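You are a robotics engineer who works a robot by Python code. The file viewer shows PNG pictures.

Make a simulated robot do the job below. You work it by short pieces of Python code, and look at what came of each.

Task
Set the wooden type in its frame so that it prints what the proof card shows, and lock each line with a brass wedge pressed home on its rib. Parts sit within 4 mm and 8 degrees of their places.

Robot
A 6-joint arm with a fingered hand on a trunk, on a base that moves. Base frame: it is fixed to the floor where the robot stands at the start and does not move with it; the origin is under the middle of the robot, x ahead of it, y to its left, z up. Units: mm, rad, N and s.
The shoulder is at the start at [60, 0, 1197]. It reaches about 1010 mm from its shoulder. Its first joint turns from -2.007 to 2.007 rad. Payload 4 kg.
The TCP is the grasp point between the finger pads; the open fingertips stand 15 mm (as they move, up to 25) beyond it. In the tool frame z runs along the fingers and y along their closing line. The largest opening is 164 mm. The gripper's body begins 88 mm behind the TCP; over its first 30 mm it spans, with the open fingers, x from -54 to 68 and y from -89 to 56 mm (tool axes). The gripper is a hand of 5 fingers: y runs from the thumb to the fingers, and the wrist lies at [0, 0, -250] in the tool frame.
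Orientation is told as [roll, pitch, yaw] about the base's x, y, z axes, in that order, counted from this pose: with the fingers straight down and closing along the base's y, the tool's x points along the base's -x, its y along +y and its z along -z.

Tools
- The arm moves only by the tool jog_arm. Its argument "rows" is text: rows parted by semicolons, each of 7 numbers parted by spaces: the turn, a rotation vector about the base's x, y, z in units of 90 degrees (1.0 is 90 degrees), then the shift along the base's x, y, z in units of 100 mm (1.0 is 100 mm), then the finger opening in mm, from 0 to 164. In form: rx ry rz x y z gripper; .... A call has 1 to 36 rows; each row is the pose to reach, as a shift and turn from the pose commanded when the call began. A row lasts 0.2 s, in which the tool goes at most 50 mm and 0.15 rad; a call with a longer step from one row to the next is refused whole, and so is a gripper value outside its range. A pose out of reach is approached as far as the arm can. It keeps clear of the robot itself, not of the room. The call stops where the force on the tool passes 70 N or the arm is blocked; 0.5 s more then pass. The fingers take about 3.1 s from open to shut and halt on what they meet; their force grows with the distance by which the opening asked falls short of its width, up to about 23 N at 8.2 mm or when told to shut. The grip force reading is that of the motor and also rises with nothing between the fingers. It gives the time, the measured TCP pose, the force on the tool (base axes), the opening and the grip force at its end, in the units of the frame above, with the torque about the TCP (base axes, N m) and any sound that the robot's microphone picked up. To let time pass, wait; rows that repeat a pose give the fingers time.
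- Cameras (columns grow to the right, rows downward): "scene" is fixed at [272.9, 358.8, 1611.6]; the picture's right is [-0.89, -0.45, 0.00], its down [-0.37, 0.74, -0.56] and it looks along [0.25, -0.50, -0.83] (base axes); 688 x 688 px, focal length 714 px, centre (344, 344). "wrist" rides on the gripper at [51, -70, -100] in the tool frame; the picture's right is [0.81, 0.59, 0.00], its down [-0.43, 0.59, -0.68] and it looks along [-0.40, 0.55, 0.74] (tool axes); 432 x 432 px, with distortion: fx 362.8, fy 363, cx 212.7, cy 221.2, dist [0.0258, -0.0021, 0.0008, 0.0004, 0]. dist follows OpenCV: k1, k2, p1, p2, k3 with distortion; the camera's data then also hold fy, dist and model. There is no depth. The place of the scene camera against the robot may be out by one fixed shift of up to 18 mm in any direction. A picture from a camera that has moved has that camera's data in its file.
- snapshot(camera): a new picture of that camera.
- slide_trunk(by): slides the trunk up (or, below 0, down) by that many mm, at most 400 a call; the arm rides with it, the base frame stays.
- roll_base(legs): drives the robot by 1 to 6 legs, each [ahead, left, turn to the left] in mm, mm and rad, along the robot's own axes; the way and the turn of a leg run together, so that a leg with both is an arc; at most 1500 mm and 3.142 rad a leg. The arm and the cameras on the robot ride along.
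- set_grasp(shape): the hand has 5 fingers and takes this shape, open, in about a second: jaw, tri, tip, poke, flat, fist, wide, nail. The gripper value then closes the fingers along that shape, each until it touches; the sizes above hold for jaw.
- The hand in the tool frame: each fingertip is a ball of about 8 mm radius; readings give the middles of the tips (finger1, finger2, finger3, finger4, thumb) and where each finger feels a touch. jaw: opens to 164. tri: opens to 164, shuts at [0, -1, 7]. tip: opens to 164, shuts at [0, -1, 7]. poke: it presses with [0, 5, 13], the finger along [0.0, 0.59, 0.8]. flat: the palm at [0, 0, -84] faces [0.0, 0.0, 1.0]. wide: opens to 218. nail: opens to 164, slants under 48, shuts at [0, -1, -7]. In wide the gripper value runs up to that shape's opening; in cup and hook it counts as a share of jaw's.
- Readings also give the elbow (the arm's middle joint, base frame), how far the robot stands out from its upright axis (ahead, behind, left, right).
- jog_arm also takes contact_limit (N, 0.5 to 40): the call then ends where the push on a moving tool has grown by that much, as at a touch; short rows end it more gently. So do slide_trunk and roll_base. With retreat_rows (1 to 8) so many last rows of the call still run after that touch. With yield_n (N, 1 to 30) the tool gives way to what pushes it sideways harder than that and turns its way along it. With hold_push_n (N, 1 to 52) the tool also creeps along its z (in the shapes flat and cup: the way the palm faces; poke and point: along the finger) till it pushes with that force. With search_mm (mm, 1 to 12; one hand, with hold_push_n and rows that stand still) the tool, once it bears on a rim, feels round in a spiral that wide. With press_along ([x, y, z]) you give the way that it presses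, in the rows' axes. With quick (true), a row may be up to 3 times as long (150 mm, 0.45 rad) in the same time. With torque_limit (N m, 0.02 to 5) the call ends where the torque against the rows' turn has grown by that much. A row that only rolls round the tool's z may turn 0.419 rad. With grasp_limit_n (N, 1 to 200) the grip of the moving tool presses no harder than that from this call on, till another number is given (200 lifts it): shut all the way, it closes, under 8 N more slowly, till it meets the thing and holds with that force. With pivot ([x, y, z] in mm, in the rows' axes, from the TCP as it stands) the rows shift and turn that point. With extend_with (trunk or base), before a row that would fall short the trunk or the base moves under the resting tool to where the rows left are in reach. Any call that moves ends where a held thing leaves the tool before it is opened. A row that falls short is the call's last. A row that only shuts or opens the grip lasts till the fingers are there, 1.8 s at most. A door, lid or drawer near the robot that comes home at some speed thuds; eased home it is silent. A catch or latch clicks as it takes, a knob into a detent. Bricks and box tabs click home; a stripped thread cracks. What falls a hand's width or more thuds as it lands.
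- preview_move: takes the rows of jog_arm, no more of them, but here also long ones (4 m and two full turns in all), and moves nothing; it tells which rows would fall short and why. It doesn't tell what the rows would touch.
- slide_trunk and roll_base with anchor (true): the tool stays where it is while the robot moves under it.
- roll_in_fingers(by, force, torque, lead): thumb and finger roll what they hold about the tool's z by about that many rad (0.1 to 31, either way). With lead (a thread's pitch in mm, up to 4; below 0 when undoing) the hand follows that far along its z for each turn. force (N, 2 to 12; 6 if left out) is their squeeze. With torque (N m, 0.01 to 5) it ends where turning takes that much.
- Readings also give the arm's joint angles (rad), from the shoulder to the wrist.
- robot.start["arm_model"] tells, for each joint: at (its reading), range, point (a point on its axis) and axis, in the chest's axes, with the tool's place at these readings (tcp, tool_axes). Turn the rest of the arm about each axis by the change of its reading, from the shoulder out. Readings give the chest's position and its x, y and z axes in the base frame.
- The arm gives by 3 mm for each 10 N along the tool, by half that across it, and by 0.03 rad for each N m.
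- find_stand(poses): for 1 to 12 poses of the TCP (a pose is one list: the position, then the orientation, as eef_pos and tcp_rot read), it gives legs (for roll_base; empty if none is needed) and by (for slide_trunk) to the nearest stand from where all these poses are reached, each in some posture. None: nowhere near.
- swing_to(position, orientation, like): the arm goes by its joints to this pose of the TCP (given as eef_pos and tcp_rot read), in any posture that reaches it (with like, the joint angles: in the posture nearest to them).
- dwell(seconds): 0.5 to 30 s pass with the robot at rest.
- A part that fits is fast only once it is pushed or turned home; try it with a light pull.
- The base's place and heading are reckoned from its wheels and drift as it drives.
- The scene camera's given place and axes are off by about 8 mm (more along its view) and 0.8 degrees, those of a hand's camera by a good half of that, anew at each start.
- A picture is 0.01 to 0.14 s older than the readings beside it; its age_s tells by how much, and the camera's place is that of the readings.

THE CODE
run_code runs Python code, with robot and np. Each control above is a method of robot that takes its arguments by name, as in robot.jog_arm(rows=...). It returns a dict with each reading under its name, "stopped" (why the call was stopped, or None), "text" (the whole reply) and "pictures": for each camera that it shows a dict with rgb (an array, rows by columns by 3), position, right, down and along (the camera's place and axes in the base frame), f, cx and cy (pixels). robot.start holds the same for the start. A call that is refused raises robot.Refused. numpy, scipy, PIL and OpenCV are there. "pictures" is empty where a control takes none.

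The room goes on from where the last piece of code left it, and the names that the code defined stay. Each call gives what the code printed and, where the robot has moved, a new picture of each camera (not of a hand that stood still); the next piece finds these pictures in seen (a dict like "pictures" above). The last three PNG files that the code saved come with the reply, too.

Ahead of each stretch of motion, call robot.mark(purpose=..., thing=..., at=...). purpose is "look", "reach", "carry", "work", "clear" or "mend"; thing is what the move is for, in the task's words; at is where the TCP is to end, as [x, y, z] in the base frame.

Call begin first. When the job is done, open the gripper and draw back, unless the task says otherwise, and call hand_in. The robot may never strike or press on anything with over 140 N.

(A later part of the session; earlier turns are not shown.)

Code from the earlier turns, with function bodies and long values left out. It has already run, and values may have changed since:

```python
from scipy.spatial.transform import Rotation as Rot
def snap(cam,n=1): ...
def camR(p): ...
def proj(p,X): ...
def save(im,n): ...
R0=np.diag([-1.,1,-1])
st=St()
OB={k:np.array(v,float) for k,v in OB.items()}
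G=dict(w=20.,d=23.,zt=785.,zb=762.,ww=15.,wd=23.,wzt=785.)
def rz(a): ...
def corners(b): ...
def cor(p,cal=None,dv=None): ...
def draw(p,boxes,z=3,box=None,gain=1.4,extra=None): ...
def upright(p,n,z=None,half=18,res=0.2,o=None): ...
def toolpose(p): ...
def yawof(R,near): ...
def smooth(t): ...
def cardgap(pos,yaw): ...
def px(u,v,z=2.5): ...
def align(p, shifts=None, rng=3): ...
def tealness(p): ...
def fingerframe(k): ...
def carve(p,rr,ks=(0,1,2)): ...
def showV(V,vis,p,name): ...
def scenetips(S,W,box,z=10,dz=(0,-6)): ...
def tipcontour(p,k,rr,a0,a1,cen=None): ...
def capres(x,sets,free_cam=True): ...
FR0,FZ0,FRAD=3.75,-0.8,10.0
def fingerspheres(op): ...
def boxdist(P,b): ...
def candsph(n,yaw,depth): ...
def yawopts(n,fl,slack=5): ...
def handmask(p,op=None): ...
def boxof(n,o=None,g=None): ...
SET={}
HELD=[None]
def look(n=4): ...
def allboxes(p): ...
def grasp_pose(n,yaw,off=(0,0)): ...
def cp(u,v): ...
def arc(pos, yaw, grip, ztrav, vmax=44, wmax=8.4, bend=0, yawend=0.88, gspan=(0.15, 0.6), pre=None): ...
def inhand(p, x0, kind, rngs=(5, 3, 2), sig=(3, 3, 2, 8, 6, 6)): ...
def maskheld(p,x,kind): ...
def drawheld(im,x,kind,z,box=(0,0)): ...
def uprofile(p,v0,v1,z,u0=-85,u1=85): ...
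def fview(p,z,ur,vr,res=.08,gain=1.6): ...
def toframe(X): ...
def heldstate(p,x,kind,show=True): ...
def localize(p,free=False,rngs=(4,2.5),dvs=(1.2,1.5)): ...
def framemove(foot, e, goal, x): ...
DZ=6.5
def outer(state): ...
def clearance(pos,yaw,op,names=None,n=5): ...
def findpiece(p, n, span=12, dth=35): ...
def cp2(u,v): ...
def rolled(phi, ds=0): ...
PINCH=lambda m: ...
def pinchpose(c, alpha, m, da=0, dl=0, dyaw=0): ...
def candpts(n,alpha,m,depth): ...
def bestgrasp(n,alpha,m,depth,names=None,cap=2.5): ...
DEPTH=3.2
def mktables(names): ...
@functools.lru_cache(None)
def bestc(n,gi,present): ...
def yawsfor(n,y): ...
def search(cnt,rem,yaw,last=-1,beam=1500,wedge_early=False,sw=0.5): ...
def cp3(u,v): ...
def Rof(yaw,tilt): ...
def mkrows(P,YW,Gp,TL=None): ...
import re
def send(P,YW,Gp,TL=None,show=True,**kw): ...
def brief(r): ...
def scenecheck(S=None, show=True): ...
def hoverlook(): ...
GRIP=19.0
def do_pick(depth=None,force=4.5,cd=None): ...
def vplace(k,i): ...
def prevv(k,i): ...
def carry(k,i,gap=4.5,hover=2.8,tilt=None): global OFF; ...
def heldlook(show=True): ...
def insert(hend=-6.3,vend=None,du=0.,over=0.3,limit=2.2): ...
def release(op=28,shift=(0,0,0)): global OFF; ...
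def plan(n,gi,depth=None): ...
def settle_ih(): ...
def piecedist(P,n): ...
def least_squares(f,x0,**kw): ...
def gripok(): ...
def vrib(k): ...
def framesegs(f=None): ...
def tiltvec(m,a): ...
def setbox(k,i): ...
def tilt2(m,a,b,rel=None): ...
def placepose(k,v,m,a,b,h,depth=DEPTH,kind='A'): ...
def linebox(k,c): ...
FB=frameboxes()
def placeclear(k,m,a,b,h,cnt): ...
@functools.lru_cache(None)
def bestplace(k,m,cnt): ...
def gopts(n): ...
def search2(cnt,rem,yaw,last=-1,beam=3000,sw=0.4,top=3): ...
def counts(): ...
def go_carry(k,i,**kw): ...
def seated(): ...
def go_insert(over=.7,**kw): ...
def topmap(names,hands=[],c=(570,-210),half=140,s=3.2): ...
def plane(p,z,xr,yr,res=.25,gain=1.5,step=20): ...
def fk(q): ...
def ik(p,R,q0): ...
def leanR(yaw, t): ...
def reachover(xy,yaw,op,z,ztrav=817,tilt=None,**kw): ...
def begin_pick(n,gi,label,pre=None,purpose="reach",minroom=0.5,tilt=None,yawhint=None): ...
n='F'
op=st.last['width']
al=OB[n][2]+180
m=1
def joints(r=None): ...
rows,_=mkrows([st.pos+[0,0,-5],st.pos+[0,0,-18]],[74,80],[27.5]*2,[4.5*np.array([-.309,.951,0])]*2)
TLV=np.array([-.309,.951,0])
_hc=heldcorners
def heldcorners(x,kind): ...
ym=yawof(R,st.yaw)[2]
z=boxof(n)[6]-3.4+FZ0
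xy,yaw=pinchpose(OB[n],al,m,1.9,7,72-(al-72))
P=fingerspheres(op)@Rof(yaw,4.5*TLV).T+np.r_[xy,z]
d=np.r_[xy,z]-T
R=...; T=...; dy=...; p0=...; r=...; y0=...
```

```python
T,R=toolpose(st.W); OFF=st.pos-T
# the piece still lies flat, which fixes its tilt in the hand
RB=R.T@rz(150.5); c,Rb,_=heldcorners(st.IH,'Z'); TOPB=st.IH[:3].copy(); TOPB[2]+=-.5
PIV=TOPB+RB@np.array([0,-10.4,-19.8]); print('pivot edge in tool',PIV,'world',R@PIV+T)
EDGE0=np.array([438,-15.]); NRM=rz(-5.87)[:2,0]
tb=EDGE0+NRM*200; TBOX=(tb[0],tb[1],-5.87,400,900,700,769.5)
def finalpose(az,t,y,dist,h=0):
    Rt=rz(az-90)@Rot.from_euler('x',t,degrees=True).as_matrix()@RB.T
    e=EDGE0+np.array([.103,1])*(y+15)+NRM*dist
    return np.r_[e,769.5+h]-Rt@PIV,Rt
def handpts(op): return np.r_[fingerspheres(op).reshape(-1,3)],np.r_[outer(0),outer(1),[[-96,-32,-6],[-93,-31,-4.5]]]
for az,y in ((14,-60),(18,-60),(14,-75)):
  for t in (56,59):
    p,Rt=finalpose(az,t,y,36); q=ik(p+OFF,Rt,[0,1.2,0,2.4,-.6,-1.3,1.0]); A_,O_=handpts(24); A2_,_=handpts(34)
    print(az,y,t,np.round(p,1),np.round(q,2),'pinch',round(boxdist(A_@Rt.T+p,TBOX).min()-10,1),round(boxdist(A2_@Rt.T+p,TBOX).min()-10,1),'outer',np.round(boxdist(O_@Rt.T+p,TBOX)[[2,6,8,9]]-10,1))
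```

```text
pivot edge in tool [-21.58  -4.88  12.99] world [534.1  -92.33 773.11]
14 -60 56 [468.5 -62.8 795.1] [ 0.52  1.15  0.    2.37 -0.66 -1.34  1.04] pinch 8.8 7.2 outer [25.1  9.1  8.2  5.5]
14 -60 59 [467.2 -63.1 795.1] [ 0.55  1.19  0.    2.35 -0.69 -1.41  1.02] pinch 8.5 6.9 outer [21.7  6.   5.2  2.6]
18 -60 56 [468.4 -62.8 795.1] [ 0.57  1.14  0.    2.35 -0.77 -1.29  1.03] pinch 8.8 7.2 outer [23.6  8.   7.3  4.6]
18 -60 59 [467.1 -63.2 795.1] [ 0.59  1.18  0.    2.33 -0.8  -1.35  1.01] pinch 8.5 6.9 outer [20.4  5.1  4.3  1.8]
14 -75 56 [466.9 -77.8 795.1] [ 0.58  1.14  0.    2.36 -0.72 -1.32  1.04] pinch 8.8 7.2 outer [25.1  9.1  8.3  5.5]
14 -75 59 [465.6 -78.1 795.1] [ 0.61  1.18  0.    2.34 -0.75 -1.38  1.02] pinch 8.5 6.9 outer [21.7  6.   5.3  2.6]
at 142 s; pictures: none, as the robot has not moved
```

```python
AZ,TT=18,57.5
pf,Rf=finalpose(AZ,TT,-60,34); y1=st.yaw+(AZ-90-150.5)
robot.mark(purpose='mend',thing='wooden type F',at=pf.tolist())
P,Y,Gp=arc(np.r_[pf[0]+2,pf[1],819]+OFF,y1,GRIP,818+OFF[2],yawend=1.,wmax=8.45); print(len(P))
r=send(P,Y,Gp); print(joints())
W=look(4); maskheld(W,st.IH,'Z'); align(W); localize(W,False,(4,2.5))
x=inhand(W,st.IH,'Z',sig=(2,2,.7,5,3,3))
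im=drawheld(draw(W,allboxes(W)+[TBOX],2.2),x,'Z',2.2); save(im,'a.png')
save(plane(W,769.5,(400,520),(-130,30),res=.16,step=10),'b.png')
```

```text
33
t 149.3 F [-0.3, 0.2, -0.4] w 23.8 gf 4.6 outer [96.8, -32.5, 0.7] [-95.6, -30.6, 1.7] touch [None, None, [-10.4, 10.8, 6.2], None, [-2.0, -12.4, 6.5]]  []
[0.17 0.67 0.   2.2  0.16 0.2  0.66]
n 51 med [0.16]
dv [ 0.58  0.61 -0.37] [ 0.94 -1.28  1.49] tool [470.63 -63.06 819.24] [   1.47    4.25 -146.53] cmd-meas [-1.61  1.99 -1.65]
inhand [-9.17 -2.04 -5.81 72.26 -2.05 -3.47] n 17 med 0.31
at 149 s; pictures: scene, wrist, a.png, b.png
```

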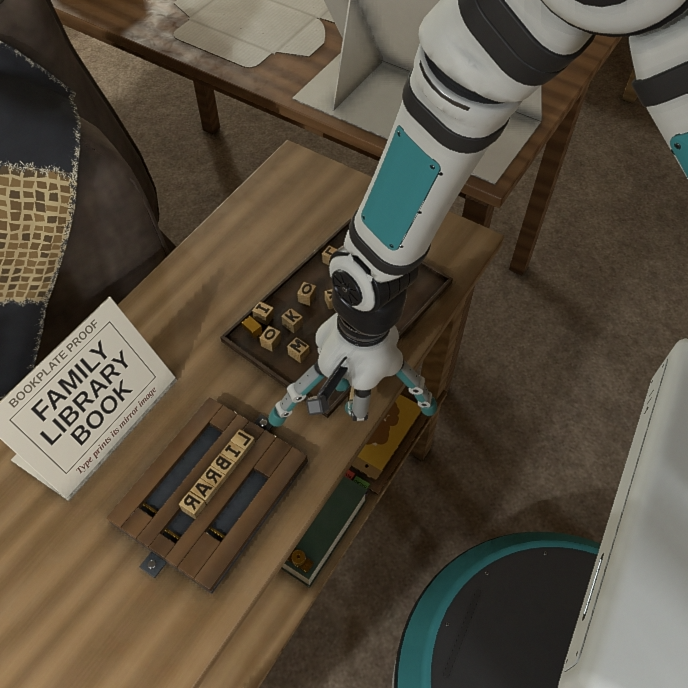

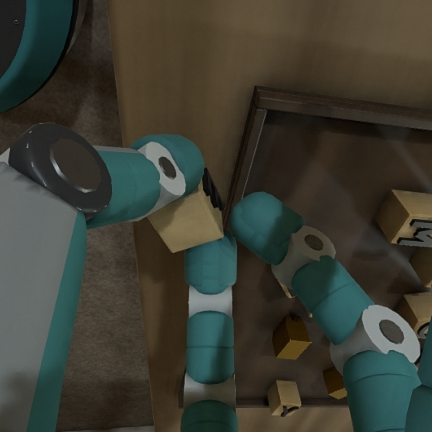

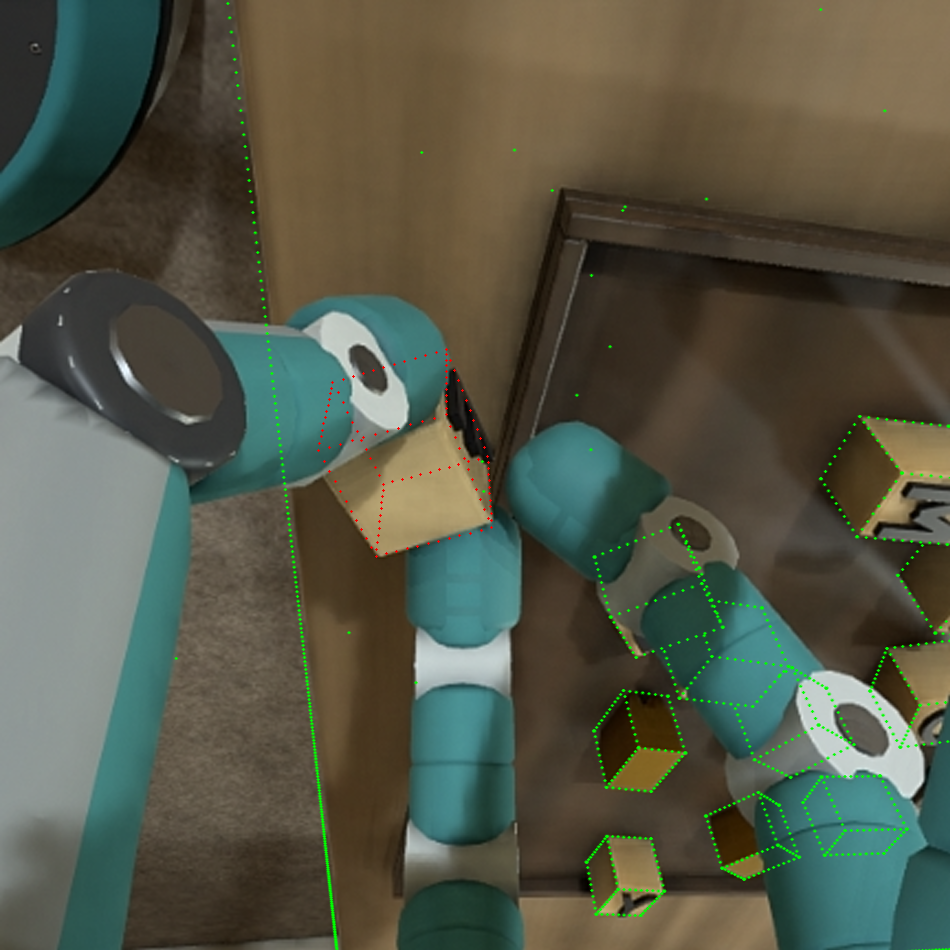

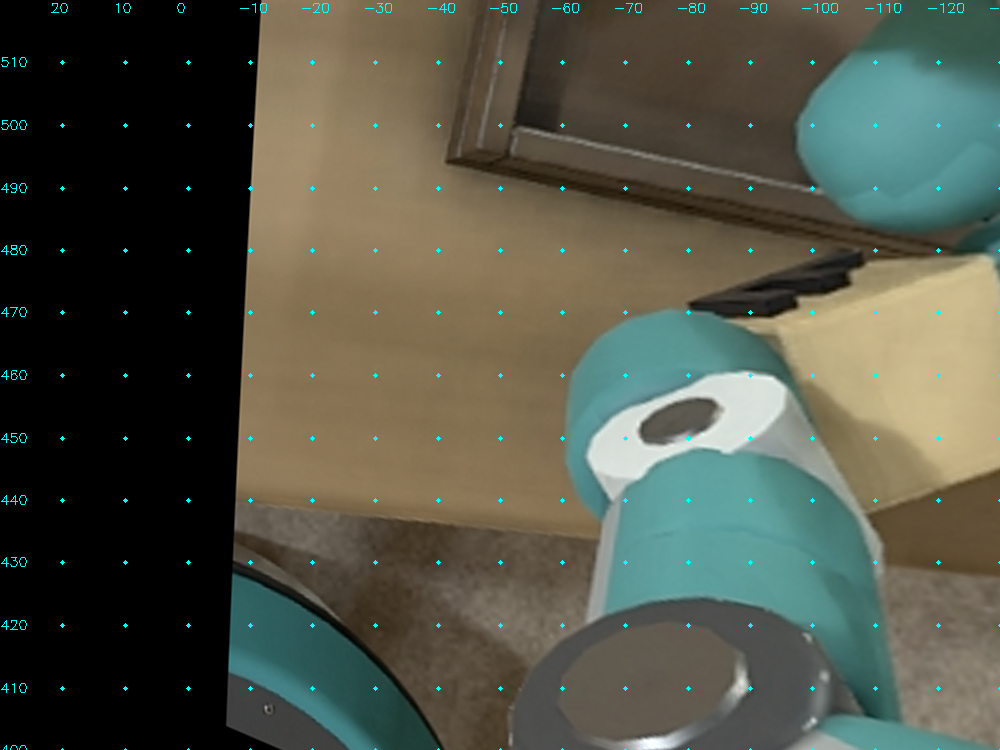

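```python
T,R=toolpose(W); OFF=st.pos-T; st.W=W
TOPB=x[:3]+[0,0,0]; RB=Rot.from_rotvec([0,0,np.radians(2.0)]).as_matrix()@RB; print('x axis of piece in tool',RB[:,0],heldcorners(x,'Z')[1][:,0]); PIV=TOPB+RB@np.array([0,-10.4,-19.8])
pf,Rf=finalpose(AZ,TT,-60,34.5,h=6); cmd=lambda p,Rt:p+OFF-DZ*(np.array([0,0,1.])+Rt[:,2])
q0=ik(st.pos,Rof(st.yaw,st.tilt),joints()); q1=ik(cmd(pf,Rf),Rf,[0,1.2,0,2.4,-.6,-1.3,1.0]); print(np.round(q0,3),np.round(q1,3),joints())
def ikpos(p,qw,qa):
    def res(x):
        q=qw.copy(); q[[0,1,3]]=x; return fk(q)[0]-p
    q=qw.copy(); q[[0,1,3]]=least_squares(res,qa[[0,1,3]]).x; return q
def decomp(Rt,y0):
    f=lambda v:Rot.from_matrix(Rof(v[0],[v[1],v[2],0]).T@Rt).as_rotvec()
    zl=(rz(y0)@R0).T@Rt[:,2]; s=least_squares(f,[y0,-np.degrees(zl[1]),np.degrees(zl[0])]).x; return s[0],np.array([s[1],s[2],0])
N=11; P=[];Y=[];TL=[]; q=q0; p0=st.pos.copy(); Rp=Rof(st.yaw,st.tilt); A_,O_=handpts(24)
for t in np.arange(1,N+1)/N:
    s=.55*smooth(t)+.45*t; q=ikpos(p0+(cmd(pf,Rf)-p0)*[s,s,s],q0+(q1-q0)*s,q); p,Rt=fk(q); y,tl=decomp(Rt,st.yaw); P.append(p);Y.append(y);TL.append(tl)
    pc=p-OFF+DZ*(np.array([0,0,1.])+Rt[:,2])
    print(np.round(q,2),np.round(pc),round(y,1),np.round(tl,1),'step',round(Rot.from_matrix(Rt@Rp.T).magnitude(),3),'outer',round(boxdist(O_@Rt.T+pc,TBOX).min()-10,1),'piv',round((Rt@PIV+pc)[2]-769.5,1)); Rp=Rt
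rows,_=mkrows(P,Y,[GRIP]*N,TL); print(robot.preview_move(rows=rows)['text'])
```

```text
x axis of piece in tool [-0.3   0.96  0.01] [-0.3   0.95 -0.06]
[0.17 0.68 0.   2.2  0.17 0.19 0.65] [ 0.61  1.16  0.    2.36 -0.81 -1.33  0.96] [0.17 0.67 0.   2.2  0.16 0.2  0.66]
[0.16 0.67 0.   2.24 0.12 0.11 0.67] [471. -63. 818.] -144.4 [-4.4  5.5  0. ] step 0.071 outer 52.2 piv 33.2
[ 0.15  0.67  0.    2.29  0.05 -0.    0.69] [471. -64. 816.] -141.1 [-8.2  7.4  0. ] step 0.092 outer 50.9 piv 30.7
[ 0.16  0.67  0.    2.34 -0.04 -0.15  0.72] [470. -64. 815.] -137.8 [-12.2  10.2   0. ] step 0.103 outer 43.4 piv 27.6
[ 0.18  0.69  0.    2.39 -0.15 -0.31  0.75] [470. -64. 812.] -135.1 [-15.9  14.1   0. ] step 0.106 outer 35.3 piv 24.2
[ 0.23  0.72  0.    2.43 -0.26 -0.48  0.79] [469. -64. 810.] -133.5 [-18.9  19.2   0. ] step 0.108 outer 28.3 piv 20.5
[ 0.29  0.78  0.    2.45 -0.37 -0.66  0.82] [468. -64. 808.] -133.4 [-20.9  25.5   0. ] step 0.115 outer 24.0 piv 16.8
[ 0.37  0.85  0.    2.46 -0.48 -0.83  0.86] [468. -64. 806.] -134.7 [-22.   32.7   0. ] step 0.126 outer 20.1 piv 13.3
[ 0.45  0.93  0.    2.45 -0.59 -0.99  0.89] [467. -63. 804.] -137.1 [-21.9  40.4   0. ] step 0.132 outer 16.0 piv 10.4
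[ 0.52  1.02  0.    2.42 -0.68 -1.13  0.92] [467. -63. 802.] -140.1 [-21.1  47.9   0. ] step 0.129 outer 11.7 piv 8.2
[ 0.58  1.1   0.    2.39 -0.75 -1.25  0.95] [466. -63. 801.] -143.0 [-19.9  54.4   0. ] step 0.114 outer 7.3 piv 6.8
[ 0.61  1.16  0.    2.36 -0.81 -1.33  0.96] [466. -63. 800.] -145.1 [-18.7  59.3   0. ] step 0.085 outer 3.6 piv 6.0
every row is in reach
fingertips at the last pose, as now bent (base frame): [[478.0, 5.0, 868.0], [471.0, -70.0, 805.0], [467.0, -82.0, 789.0], [415.0, -77.0, 707.0], [456.0, -47.0, 788.0]]
at 149 s; pictures: scene, wrist
```

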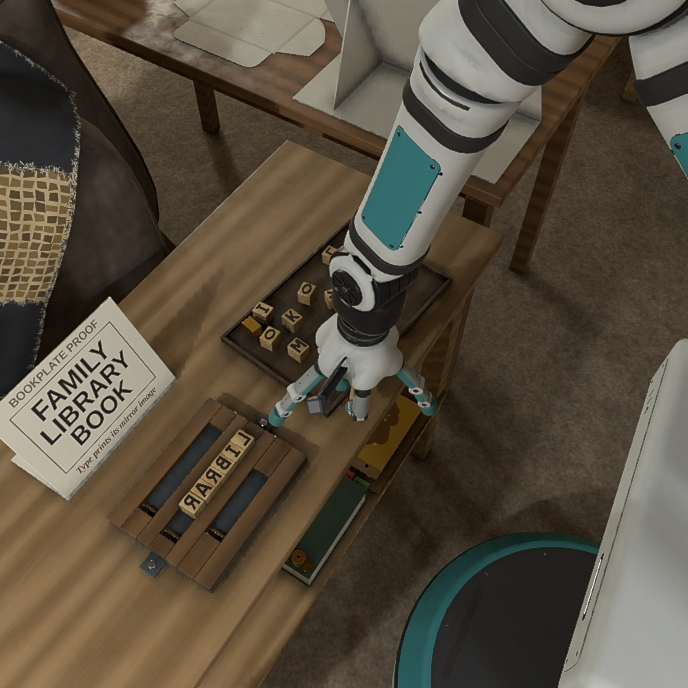

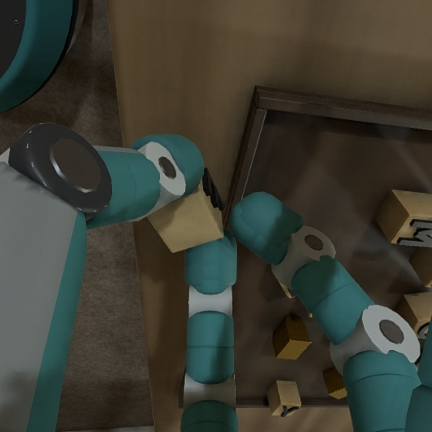

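```python
LEAN=(P,Y,TL,p0.copy(),st.yaw,st.tilt.copy())
r=send(P,Y,[GRIP]*N,TL,contact_limit=5); print(joints(),r['eef_pos'],P[-1])
W=look(4); maskheld(W,st.IH,'Z'); W['dv']=st.W['dv'].copy()
x=inhand(W,x,'Z',sig=(2,2,.7,5,3,3)); print(toolpose(W)[0],pf)
im=drawheld(draw(W,allboxes(W)+[TBOX],2.2),x,'Z',2.2); save(im,'a.png')
S=snap('scene',3); save(draw(S,[TBOX],5,(290,330,470,510)),'b.png')
```

```text
t 152.0 F [-0.1, 0.8, 0.1] w 23.8 gf 4.6 outer [96.8, -32.5, 0.7] [-95.6, -30.6, 1.7] touch [None, None, [-9.8, 11.0, 6.1], None, [-2.4, -12.1, 6.1]]  []
[ 0.61  1.15  0.    2.36 -0.8  -1.33  0.96] [459.3, -63.7, 796.6] [458.85 -63.07 795.35]
inhand [-9.28 -2.06 -5.9  72.07 -2.58 -2.56] n 18 med 0.3
[458.91 -64.46 797.88] [465.95 -63.35 800.47]
at 152 s; pictures: scene, wrist, a.png, b.png
```

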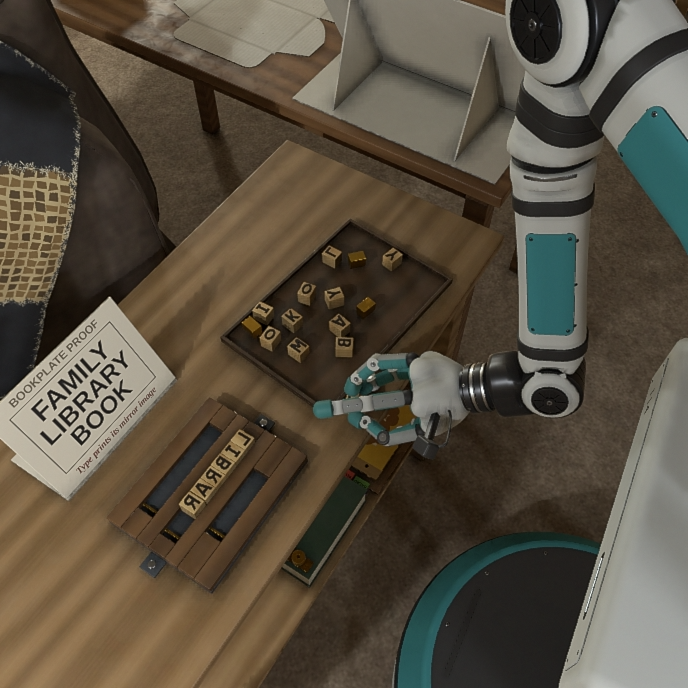

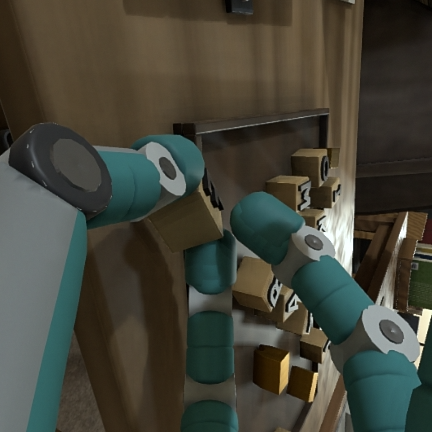

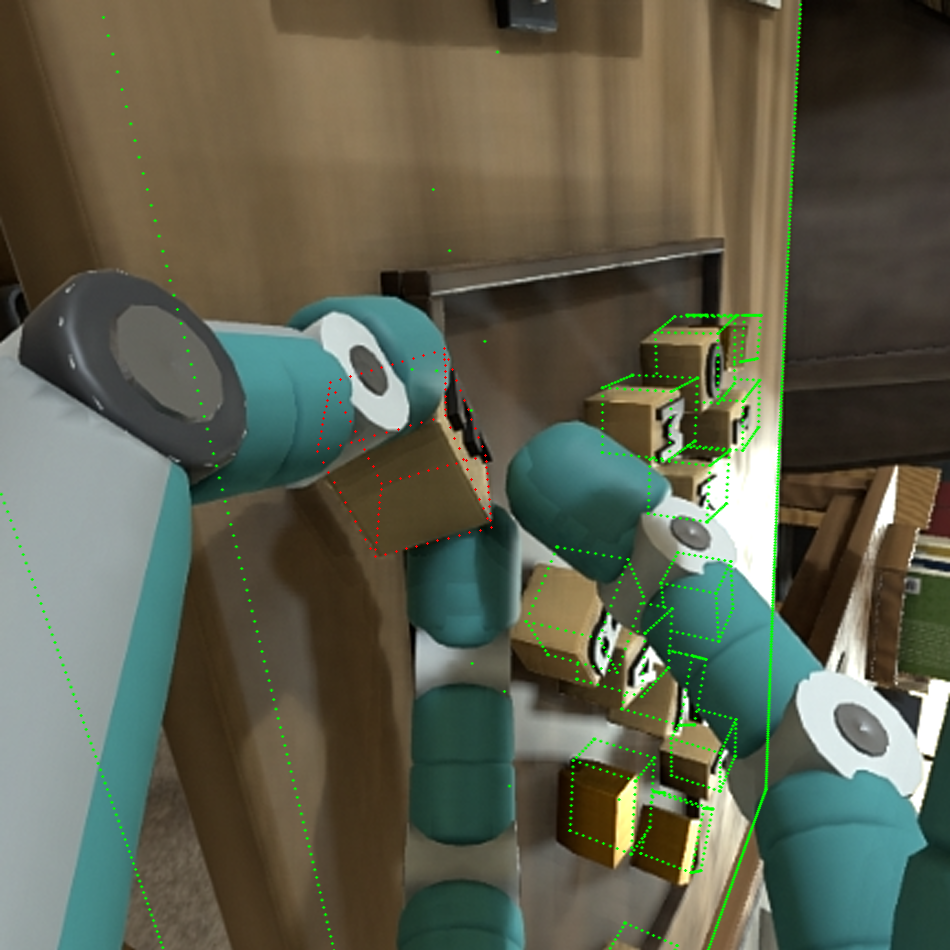

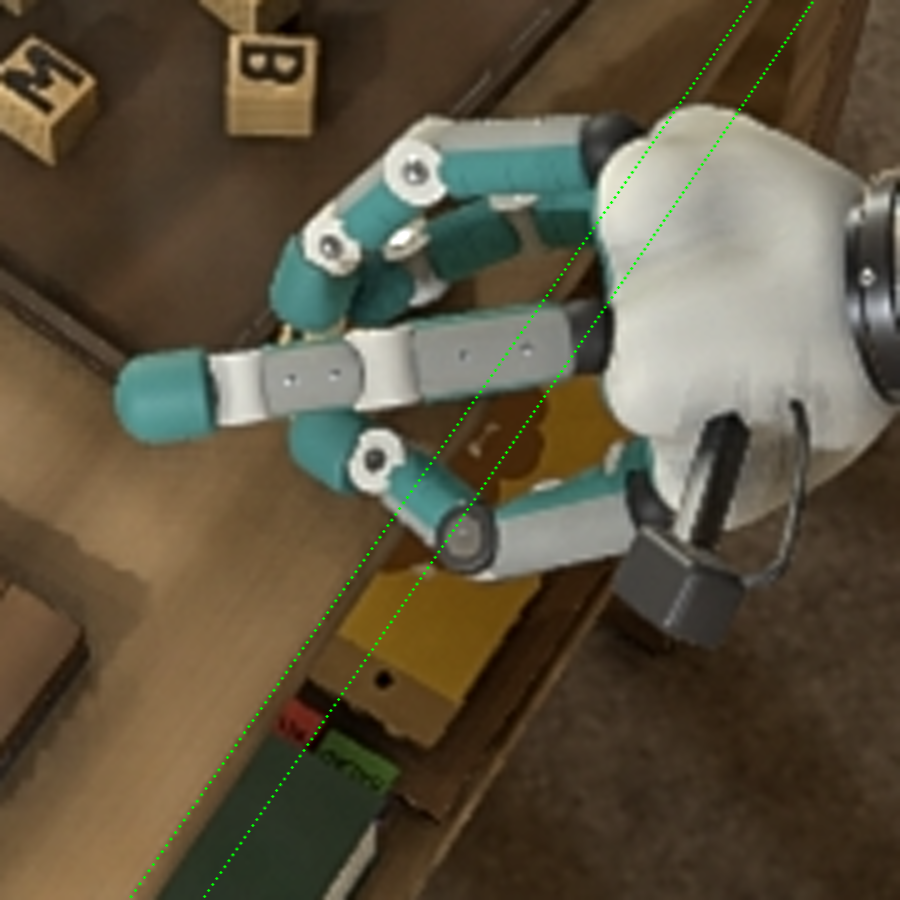

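```python
W['dv'][:3]+=camR(W)@(pf-toolpose(W)[0]); print(toolpose(W)[0])
localize(W,False,(5,3,2)); T,R=toolpose(W)
c,Rb,_=heldcorners(x,'Z'); cw=c@R.T+T; print(np.round(cw,1)); print('piece',Rot.from_matrix(R@Rb).as_euler('xyz',degrees=True),Rot.from_matrix(R@RB).as_euler('xyz',degrees=True), R@PIV+T)
save(drawheld(draw(W,allboxes(W)+[TBOX],2.2),x,'Z',2.2),'a.png')
```

```text
[465.95 -63.35 800.47]
n 99 med [0.29]
dv [6.16 1.94 3.95] [-0.84 -1.12  1.76] tool [464.62 -62.93 801.38] [  30.     57.5  -128.38] cmd-meas [-5.77 -0.14 -6.03]
[[463.8 -76.6 804.9]
 [457.7 -53.6 804.5]
 [447.6 -56.6 786.6]
 [453.7 -79.6 787. ]
 [480.3 -72.4 794.9]
 [474.2 -49.4 794.5]
 [464.2 -52.4 776.6]
 [470.2 -75.4 777. ]]
piece [ 59.7   -0.97 -75.16] [ 57.63  -0.16 -72.05] [466.43 -63.16 776.42]
at 152 s; pictures: a.png
```

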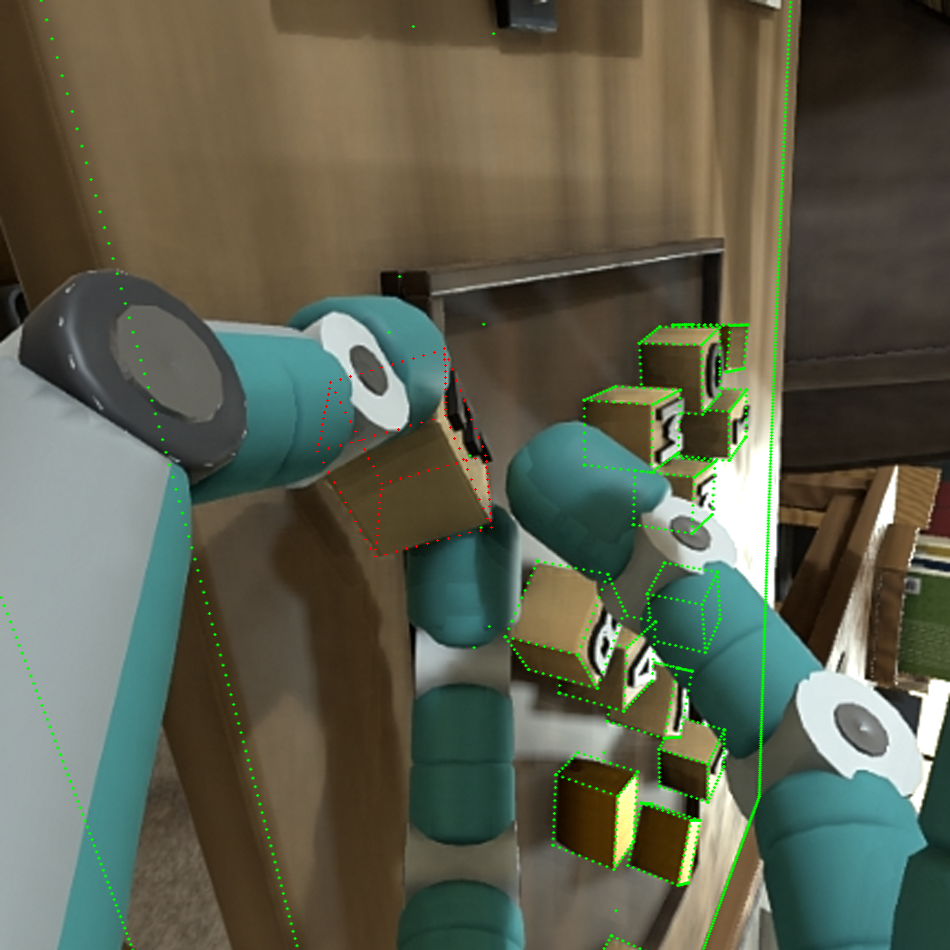

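```python
p0=st.pos.copy()
r=send([p0-[0,0,a] for a in (2.5,4.5,6,7,7.6)],[st.yaw]*5,[GRIP]*5,contact_limit=1.5); print(r['eef_pos'])
dv=W['dv'].copy(); W=look(3); maskheld(W,x,'Z'); W['dv']=dv; x=inhand(W,x,'Z',sig=(2,2,.7,5,4,4)); localize(W,False,(3,2)); T,R=toolpose(W)
c,Rb,_=heldcorners(x,'Z'); cw=c@R.T+T; e=Rot.from_matrix(R@Rb).as_euler('xyz',degrees=True); print(cw[:,2].min(),e)
if cw[:,2].min()<771.3 and e[0]>54:
    r=send([st.pos.copy()],[st.yaw],[35]); HELD[0]=None
```

```text
t 153.5 F [-0.2, -1.0, 1.0] w 23.9 gf 5.1 outer [96.8, -32.5, 0.7] [-95.6, -30.6, 1.7] touch [None, None, [-10.0, 10.6, 5.8], None, [-2.0, -11.8, 6.1]]  []
[459.4, -63.7, 788.4]
inhand [-9.89 -2.77 -6.31 73.85 -3.35 -1.  ] n 17 med 0.16
n 97 med [0.33]
dv [5.81 2.58 3.51] [-2.42 -1.12  1.09] tool [464.57 -62.03 793.01] [  30.    57.4 -128.4] cmd-meas [-5.72 -1.04 -5.26]
767.3859809163563 [ 58.86  -1.87 -72.98]
t 155.0 F [0.6, 0.0, -0.3] w 34.6 gf 0.0 outer [111.1, -36.1, -9.1] [-111.3, -36.9, -9.8] touch None  []
at 155 s; pictures: scene, wrist
```

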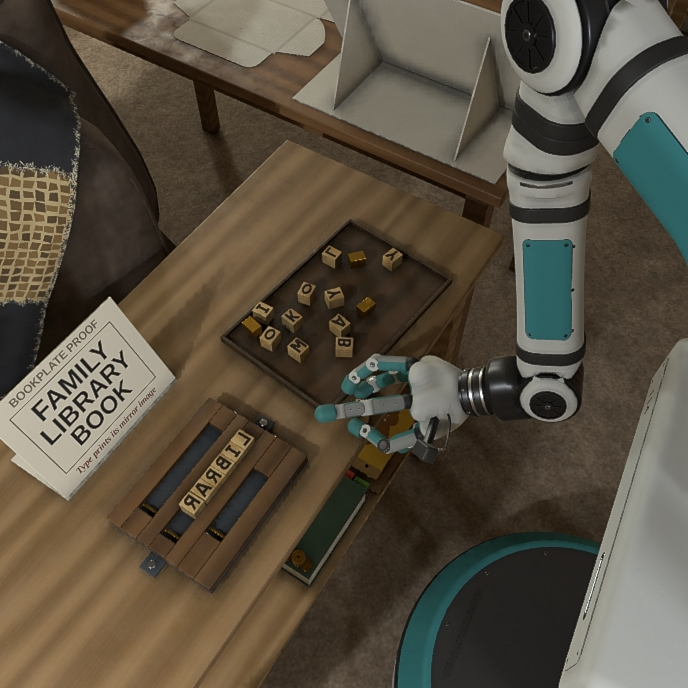

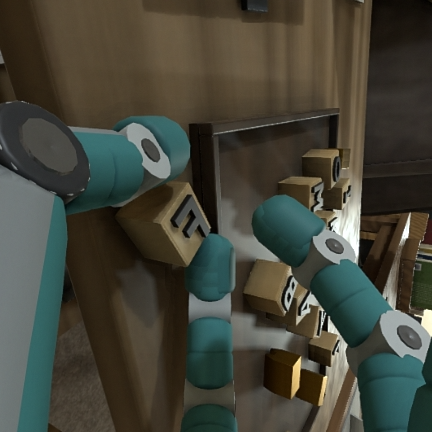

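```python
LYING=set(); DZO={'F':-4.5}
_bo=boxof
def boxof(n,o=None,g=None):
    b=_bo(n,o,g)
    if n in DZO and n not in SET: b=b[:5]+(b[5]+DZO[n],b[6]+DZO[n])
    return b
OB['F']=np.array([456.5,-65.5,107.])
dv=W['dv'].copy(); W=look(4); W['dv']=dv; W['objs']=[m for m in OB if m!='F']; localize(W,False,(3,2)); W['objs']=list(OB)
save(draw(W,allboxes(W)+[TBOX],5,(80,130,280,330)),'a.png')
```

```text
n 103 med [0.28]
dv [5.77 2.61 3.43] [-2.3  -1.53  1.27] tool [464.64 -62.52 793.06] [  30.04   57.39 -128.37] cmd-meas [-5.78 -0.55 -5.31]
at 155 s; pictures: a.png
```

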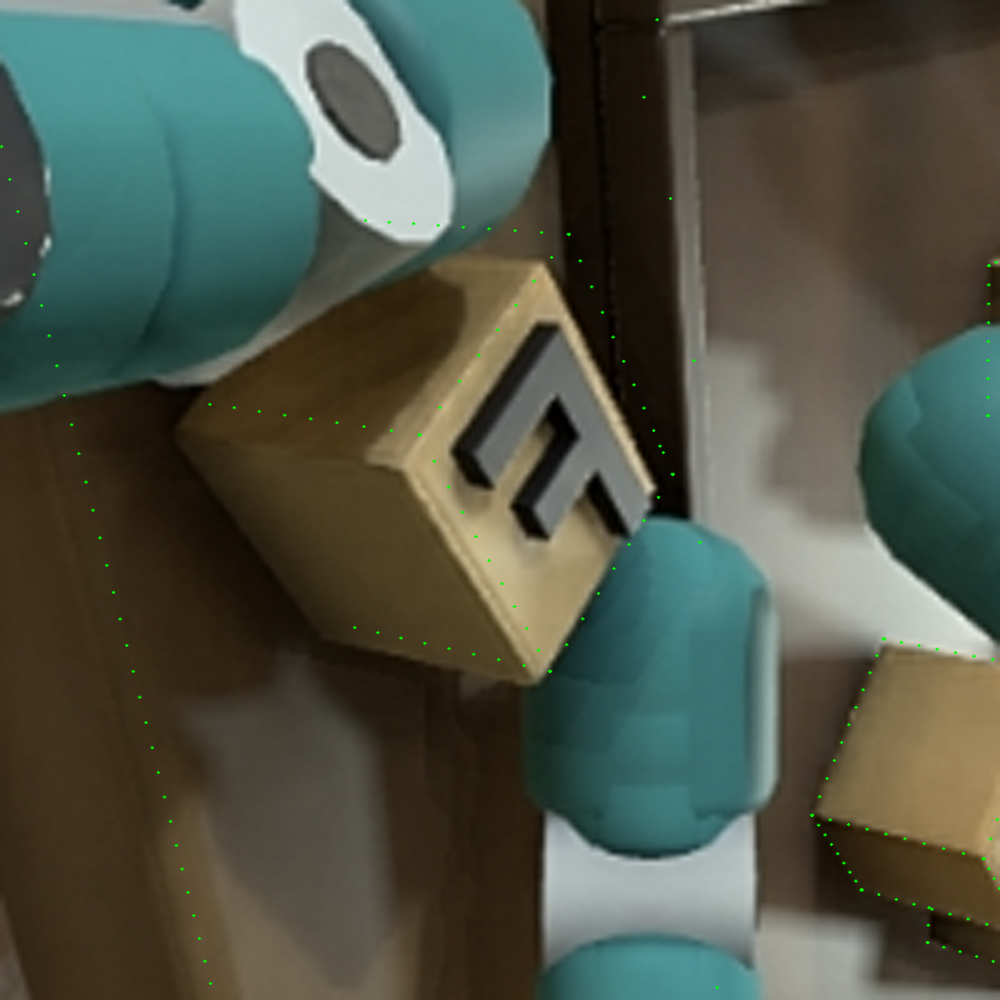

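```python
q_=cor(W); pts=np.array([(541,262),(655,490),(535,683),(405,465),(178,435),(322,635)]); uv=(pts+.5)/5-.5+[80,130]
def resF(v):
    DZO['F']=v[3]; c=corners(boxof('F',v[:3])); u=proj(q_,c); return np.array([u[np.argmin(np.linalg.norm(u-a,axis=1))]-a for a in uv]).ravel()
s=least_squares(resF,[455,-66,107,-5.]); print(s.x,np.round(s.fun,1)); OB['F']=s.x[:3].copy(); DZO['F']=s.x[3]
plan('B2',0); 
n='B2'; al,m,pt=gopts(n)[0]; cd=bestgrasp(n,al,m,DEPTH); xy,yaw=pinchpose(OB[n],al,m,*cd[0][:3]); OFFV=np.array([-.3,.8,-2.])
goal=np.r_[xy,G['zt']+16.5]+OFFV
q0=ik(st.pos,Rof(st.yaw,st.tilt),joints()); q1=ik(goal,Rof(yaw,np.zeros(3)),[.3,.75,0,2,0,.4,-1]); print(np.round(q0,2),np.round(q1,2))
P=[st.pos+[0,0,6],st.pos+[0,0,17]];Y=[st.yaw]*2;TL=[st.tilt]*2; p0=P[-1]; q0=ik(p0,Rof(st.yaw,st.tilt),q0); q=q0; Rp=Rof(st.yaw,st.tilt); N=21; A_,O_=handpts(33); y=st.yaw
allb=[TBOX]+[boxof(k) for k in OB]+FB
for t in np.arange(1,N+1)/N:
    a=min(1,t/.72); s6=.4*smooth(a)+.6*a; s5=min(1,s6/.79); b=max(0,(t-.1)/.9); s7=.6*b**1.7+.4*smooth(b); sp=smooth((t-.35)/.65)
    qw=q0.copy(); qw[4]+=(q1-q0)[4]*s5; qw[5]+=(q1-q0)[5]*s6; qw[6]+=(q1-q0)[6]*s7
    p=p0+(goal-p0)*sp; p[2]=p0[2]+(822-p0[2])*smooth(t/.25)+(goal[2]-822)*smooth((t-.8)/.2)
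    q=ikpos(p,qw,q); p,Rt=fk(q); y,tl=decomp(Rt,y); P.append(p);Y.append(y);TL.append(tl)
    pc=p-OFFV+DZ*(np.array([0,0,1.])+Rt[:,2])
    print(np.round(q,2),np.round(pc),round(y,1),np.round(tl[:2],1),'step',round(Rot.from_matrix(Rt@Rp.T).magnitude(),3),'outer',round(min(boxdist(O_@Rt.T+pc,b).min() for b in allb)-10,1),'pinch',round(min(boxdist(A_@Rt.T+pc,b).min() for b in allb)-10,1)); Rp=Rt
```

```text
[458.   -68.6  108.74  -7.94] [ 0.7  0.4 -0.5 -0.5 -0.   0.3 -0.6  0.4 -0.1 -0.8  0.6  0.2]
B2 0 (array([-1.,  0.,  0., 33.]), np.float64(3.2), np.float64(11.3), np.float64(0.1)) [-47.] ([(3.2, 'B2'), (11.2, 'M'), (16.0, 'A1')], [(11.3, 'Y1'), (30.7, 'W2')], [(0.1, 'Y1'), (17.5, 'F')])
[ 0.61  1.18  0.    2.34 -0.81 -1.33  0.96] [ 0.3   0.8   0.    1.93  0.    0.41 -1.05]
[ 0.58  1.07  0.    2.41 -0.76 -1.25  0.97] [464. -62. 811.] -144.0 [-18.9  55.1] step 0.072 outer 9.5 pinch 11.5
[ 0.54  1.    0.    2.44 -0.71 -1.15  0.97] [464. -62. 815.] -142.6 [-19.3  50.3] step 0.082 outer 14.3 pinch 15.8
[ 0.49  0.92  0.    2.47 -0.64 -1.05  0.96] [464. -63. 819.] -140.7 [-20.   44.9] step 0.093 outer 18.6 pinch 20.8
[ 0.44  0.84  0.    2.49 -0.57 -0.93  0.92] [464. -63. 823.] -137.8 [-21.3  38.9] step 0.106 outer 21.9 pinch 23.1
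[ 0.38  0.78  0.    2.5  -0.5  -0.8   0.87] [463. -63. 825.] -134.3 [-22.3  32.5] step 0.115 outer 24.4 pinch 23.7
[ 0.32  0.73  0.    2.49 -0.42 -0.67  0.8 ] [463. -63. 825.] -130.5 [-22.6  25.9] step 0.119 outer 26.9 pinch 22.7
[ 0.27  0.69  0.    2.47 -0.34 -0.53  0.71] [462. -64. 825.] -126.7 [-22.1  19.6] step 0.119 outer 30.5 pinch 22.1
[ 0.22  0.66  0.    2.45 -0.26 -0.4   0.62] [462. -64. 825.] -123.1 [-20.5  13.8] step 0.114 outer 34.6 pinch 21.7
[ 0.2   0.65  0.    2.4  -0.18 -0.26  0.51] [464. -67. 824.] -119.9 [-18.1   8.9] step 0.105 outer 38.0 pinch 21.2
[ 0.19  0.64  0.    2.35 -0.1  -0.13  0.39] [467. -72. 824.] -117.1 [-15.    5.2] step 0.095 outer 35.5 pinch 21.5
[ 0.19  0.65  0.    2.29 -0.03 -0.    0.26] [471. -78. 824.] -114.5 [-11.4   2.7] step 0.087 outer 33.4 pinch 23.0
[0.2  0.66 0.   2.22 0.   0.12 0.13] [476. -85. 824.] -109.4 [-7.8  1. ] step 0.113 outer 34.3 pinch 24.7
[ 0.22  0.68  0.    2.16  0.    0.23 -0.  ] [481. -93. 824.] -102.5 [-4.3 -0. ] step 0.135 outer 38.7 pinch 26.5
[ 0.23  0.71  0.    2.09  0.    0.32 -0.14] [ 487. -101.  824.] -95.5 [-1.3 -0.2] step 0.134 outer 46.7 pinch 26.2
[ 0.25  0.73  0.    2.03  0.    0.4  -0.28] [ 493. -109.  824.] -88.4 [1.2 0.3] step 0.131 outer 49.1 pinch 21.6
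[ 0.26  0.74  0.    2.01  0.    0.41 -0.42] [ 500. -117.  824.] -81.2 [0.9 0.4] step 0.125 outer 37.1 pinch 20.1
[ 0.28  0.75  0.    1.99  0.    0.41 -0.55] [ 505. -125.  824.] -74.1 [0.3 0.2] step 0.125 outer 26.5 pinch 20.3
[ 0.29  0.76  0.    1.97  0.    0.41 -0.69] [ 510. -131.  821.] -67.1 [0.1 0.1] step 0.123 outer 21.8 pinch 18.5
[ 0.29  0.78  0.    1.95  0.    0.41 -0.82] [ 514. -136.  817.] -60.2 [-0. -0.] step 0.12 outer 17.9 pinch 15.2
[ 0.3   0.8   0.    1.94  0.    0.41 -0.94] [ 517. -139.  813.] -53.5 [-0. -0.] step 0.117 outer 19.3 pinch 12.5
[ 0.3   0.8   0.    1.93  0.    0.41 -1.05] [ 518. -141.  811.] -47.1 [ 0. -0.] step 0.112 outer 12.8 pinch 11.8
at 155 s; pictures: none, as the robot has not moved
```

```python
TL[-1]=np.zeros(3); Y[-1]=yaw; P[-1]=goal
st.job=dict(n=n,gi=0,al=al,m=m,pt=pt,cd=cd[0],label='wooden type B')
robot.mark(purpose='reach',thing='wooden type B',at=[*xy,G['zt']-4])
r=send(P,Y,[35,35]+[33]*N,TL); print(joints()); OFF=OFFV.copy()
W=hoverlook(); save(upright(W,'B2'),'b.png')
```

```text
t 160.0 F [-0.2, -0.2, 0.2] w 33.8 gf 0.1 outer [109.8, -35.8, -7.8] [-112.6, -36.6, -10.8] touch None  []
[ 0.3   0.8   0.    1.93  0.02  0.41 -1.07]
n 61 med [0.37]
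dv [-0.31  0.84  0.46] [-0.64 -0.85  1.16] tool [ 516.91 -141.16  810.82] [  0.31   0.26 -46.76] cmd-meas [ 0.32  1.36 -2.01]
B2 shift [ 0.28 -0.15 -0.17]
at 160 s; pictures: scene, wrist, a.png, b.png
```

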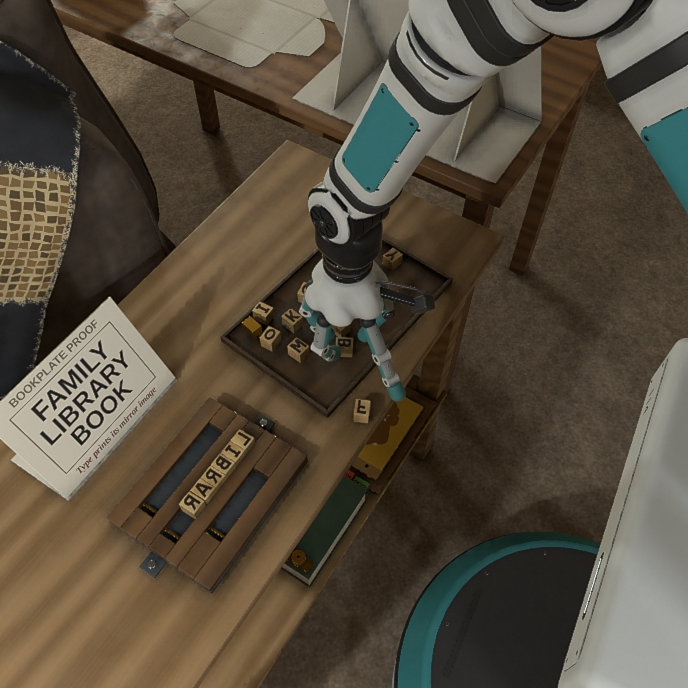

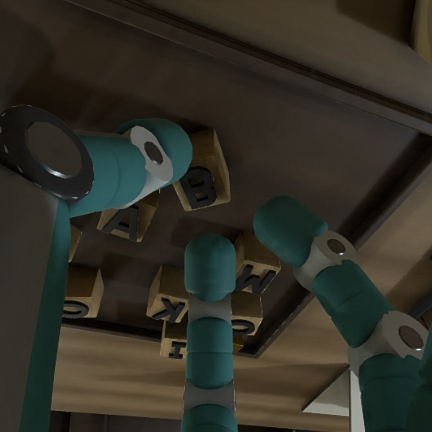

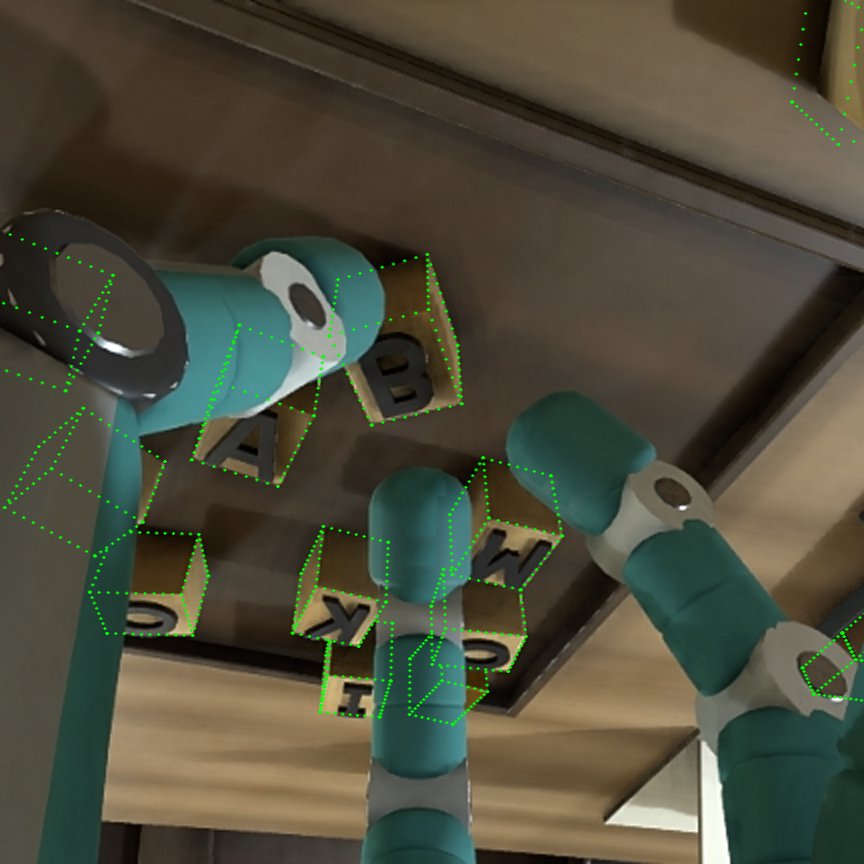

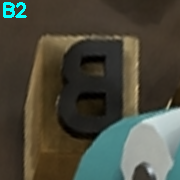

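```python
S=snap('scene',4); qs=cor(S)
save(draw(S,[boxof('F')],16,(340,385,390,435)),'b.png')
OB['F']=np.array([456.,-66.,108.5]); DZO['F']=-4.5
save(draw(S,[boxof('F')],16,(340,385,390,435)),'c.png')
W=do_pick()
if W is not None and gripok():
    settle_ih(); W=go_carry(2,0)
```

```text
descend (np.float64(0.0), np.float64(0.0), 0) room 4.6
t 161.4 F [-0.1, 0.5, -0.6] w 33.8 gf 0.0 outer [109.8, -35.8, -7.8] [-112.6, -36.6, -10.8] touch None  []
t 162.7 F [0.4, 0.3, 0.6] w 21.1 gf 4.8 outer [105.9, -33.7, -4.0] [-104.8, -33.7, -4.1] touch [None, None, [-10.2, 12.1, 6.6], None, [-1.7, -10.8, 7.1]]  []
inhand [-4.6   0.87 -4.01 73.    1.14  2.21] n 18 med 0.22
expected [-5.6 -1.  -4.  72.   0.   0. ]
n 40 med [0.28]
dv [0.46 0.32 0.75] [ 0.01 -1.73  2.07] tool [ 518.86 -141.03  790.15] [  0.07  -0.24 -47.3 ] cmd-meas [-0.12  2.18 -1.68]
place (0.375, (0, -3, -5), (0.3, 1.3, 55.4, 21.1))
rows 14 card 131
t 165.8 F [-0.3, -0.2, 0.3] w 21.2 gf 4.4 outer [95.9, -31.9, 2.0] [-98.0, -31.6, 1.5] touch [None, None, [-9.9, 11.2, 7.1], None, [-1.8, -11.5, 6.7]]  []
inhand [-4.86  0.18 -4.09 71.09  0.82 -0.31] n 18 med 0.12
n 72 med [0.31]
dv [ 0.69  0.92 -0.57] [-0.67  0.34  0.12] tool [527.93  92.43 807.03] [  2.64  -0.93 -78.67] cmd-meas [-0.41  1.67 -2.33]
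foot u,v,h [-44.27 -34.64   3.96] top [-45.4  -34.89  24.7 ] turn [ 0.79 -3.12 -1.69]
at 166 s; pictures: scene, wrist, b.png, c.png, a.png
```

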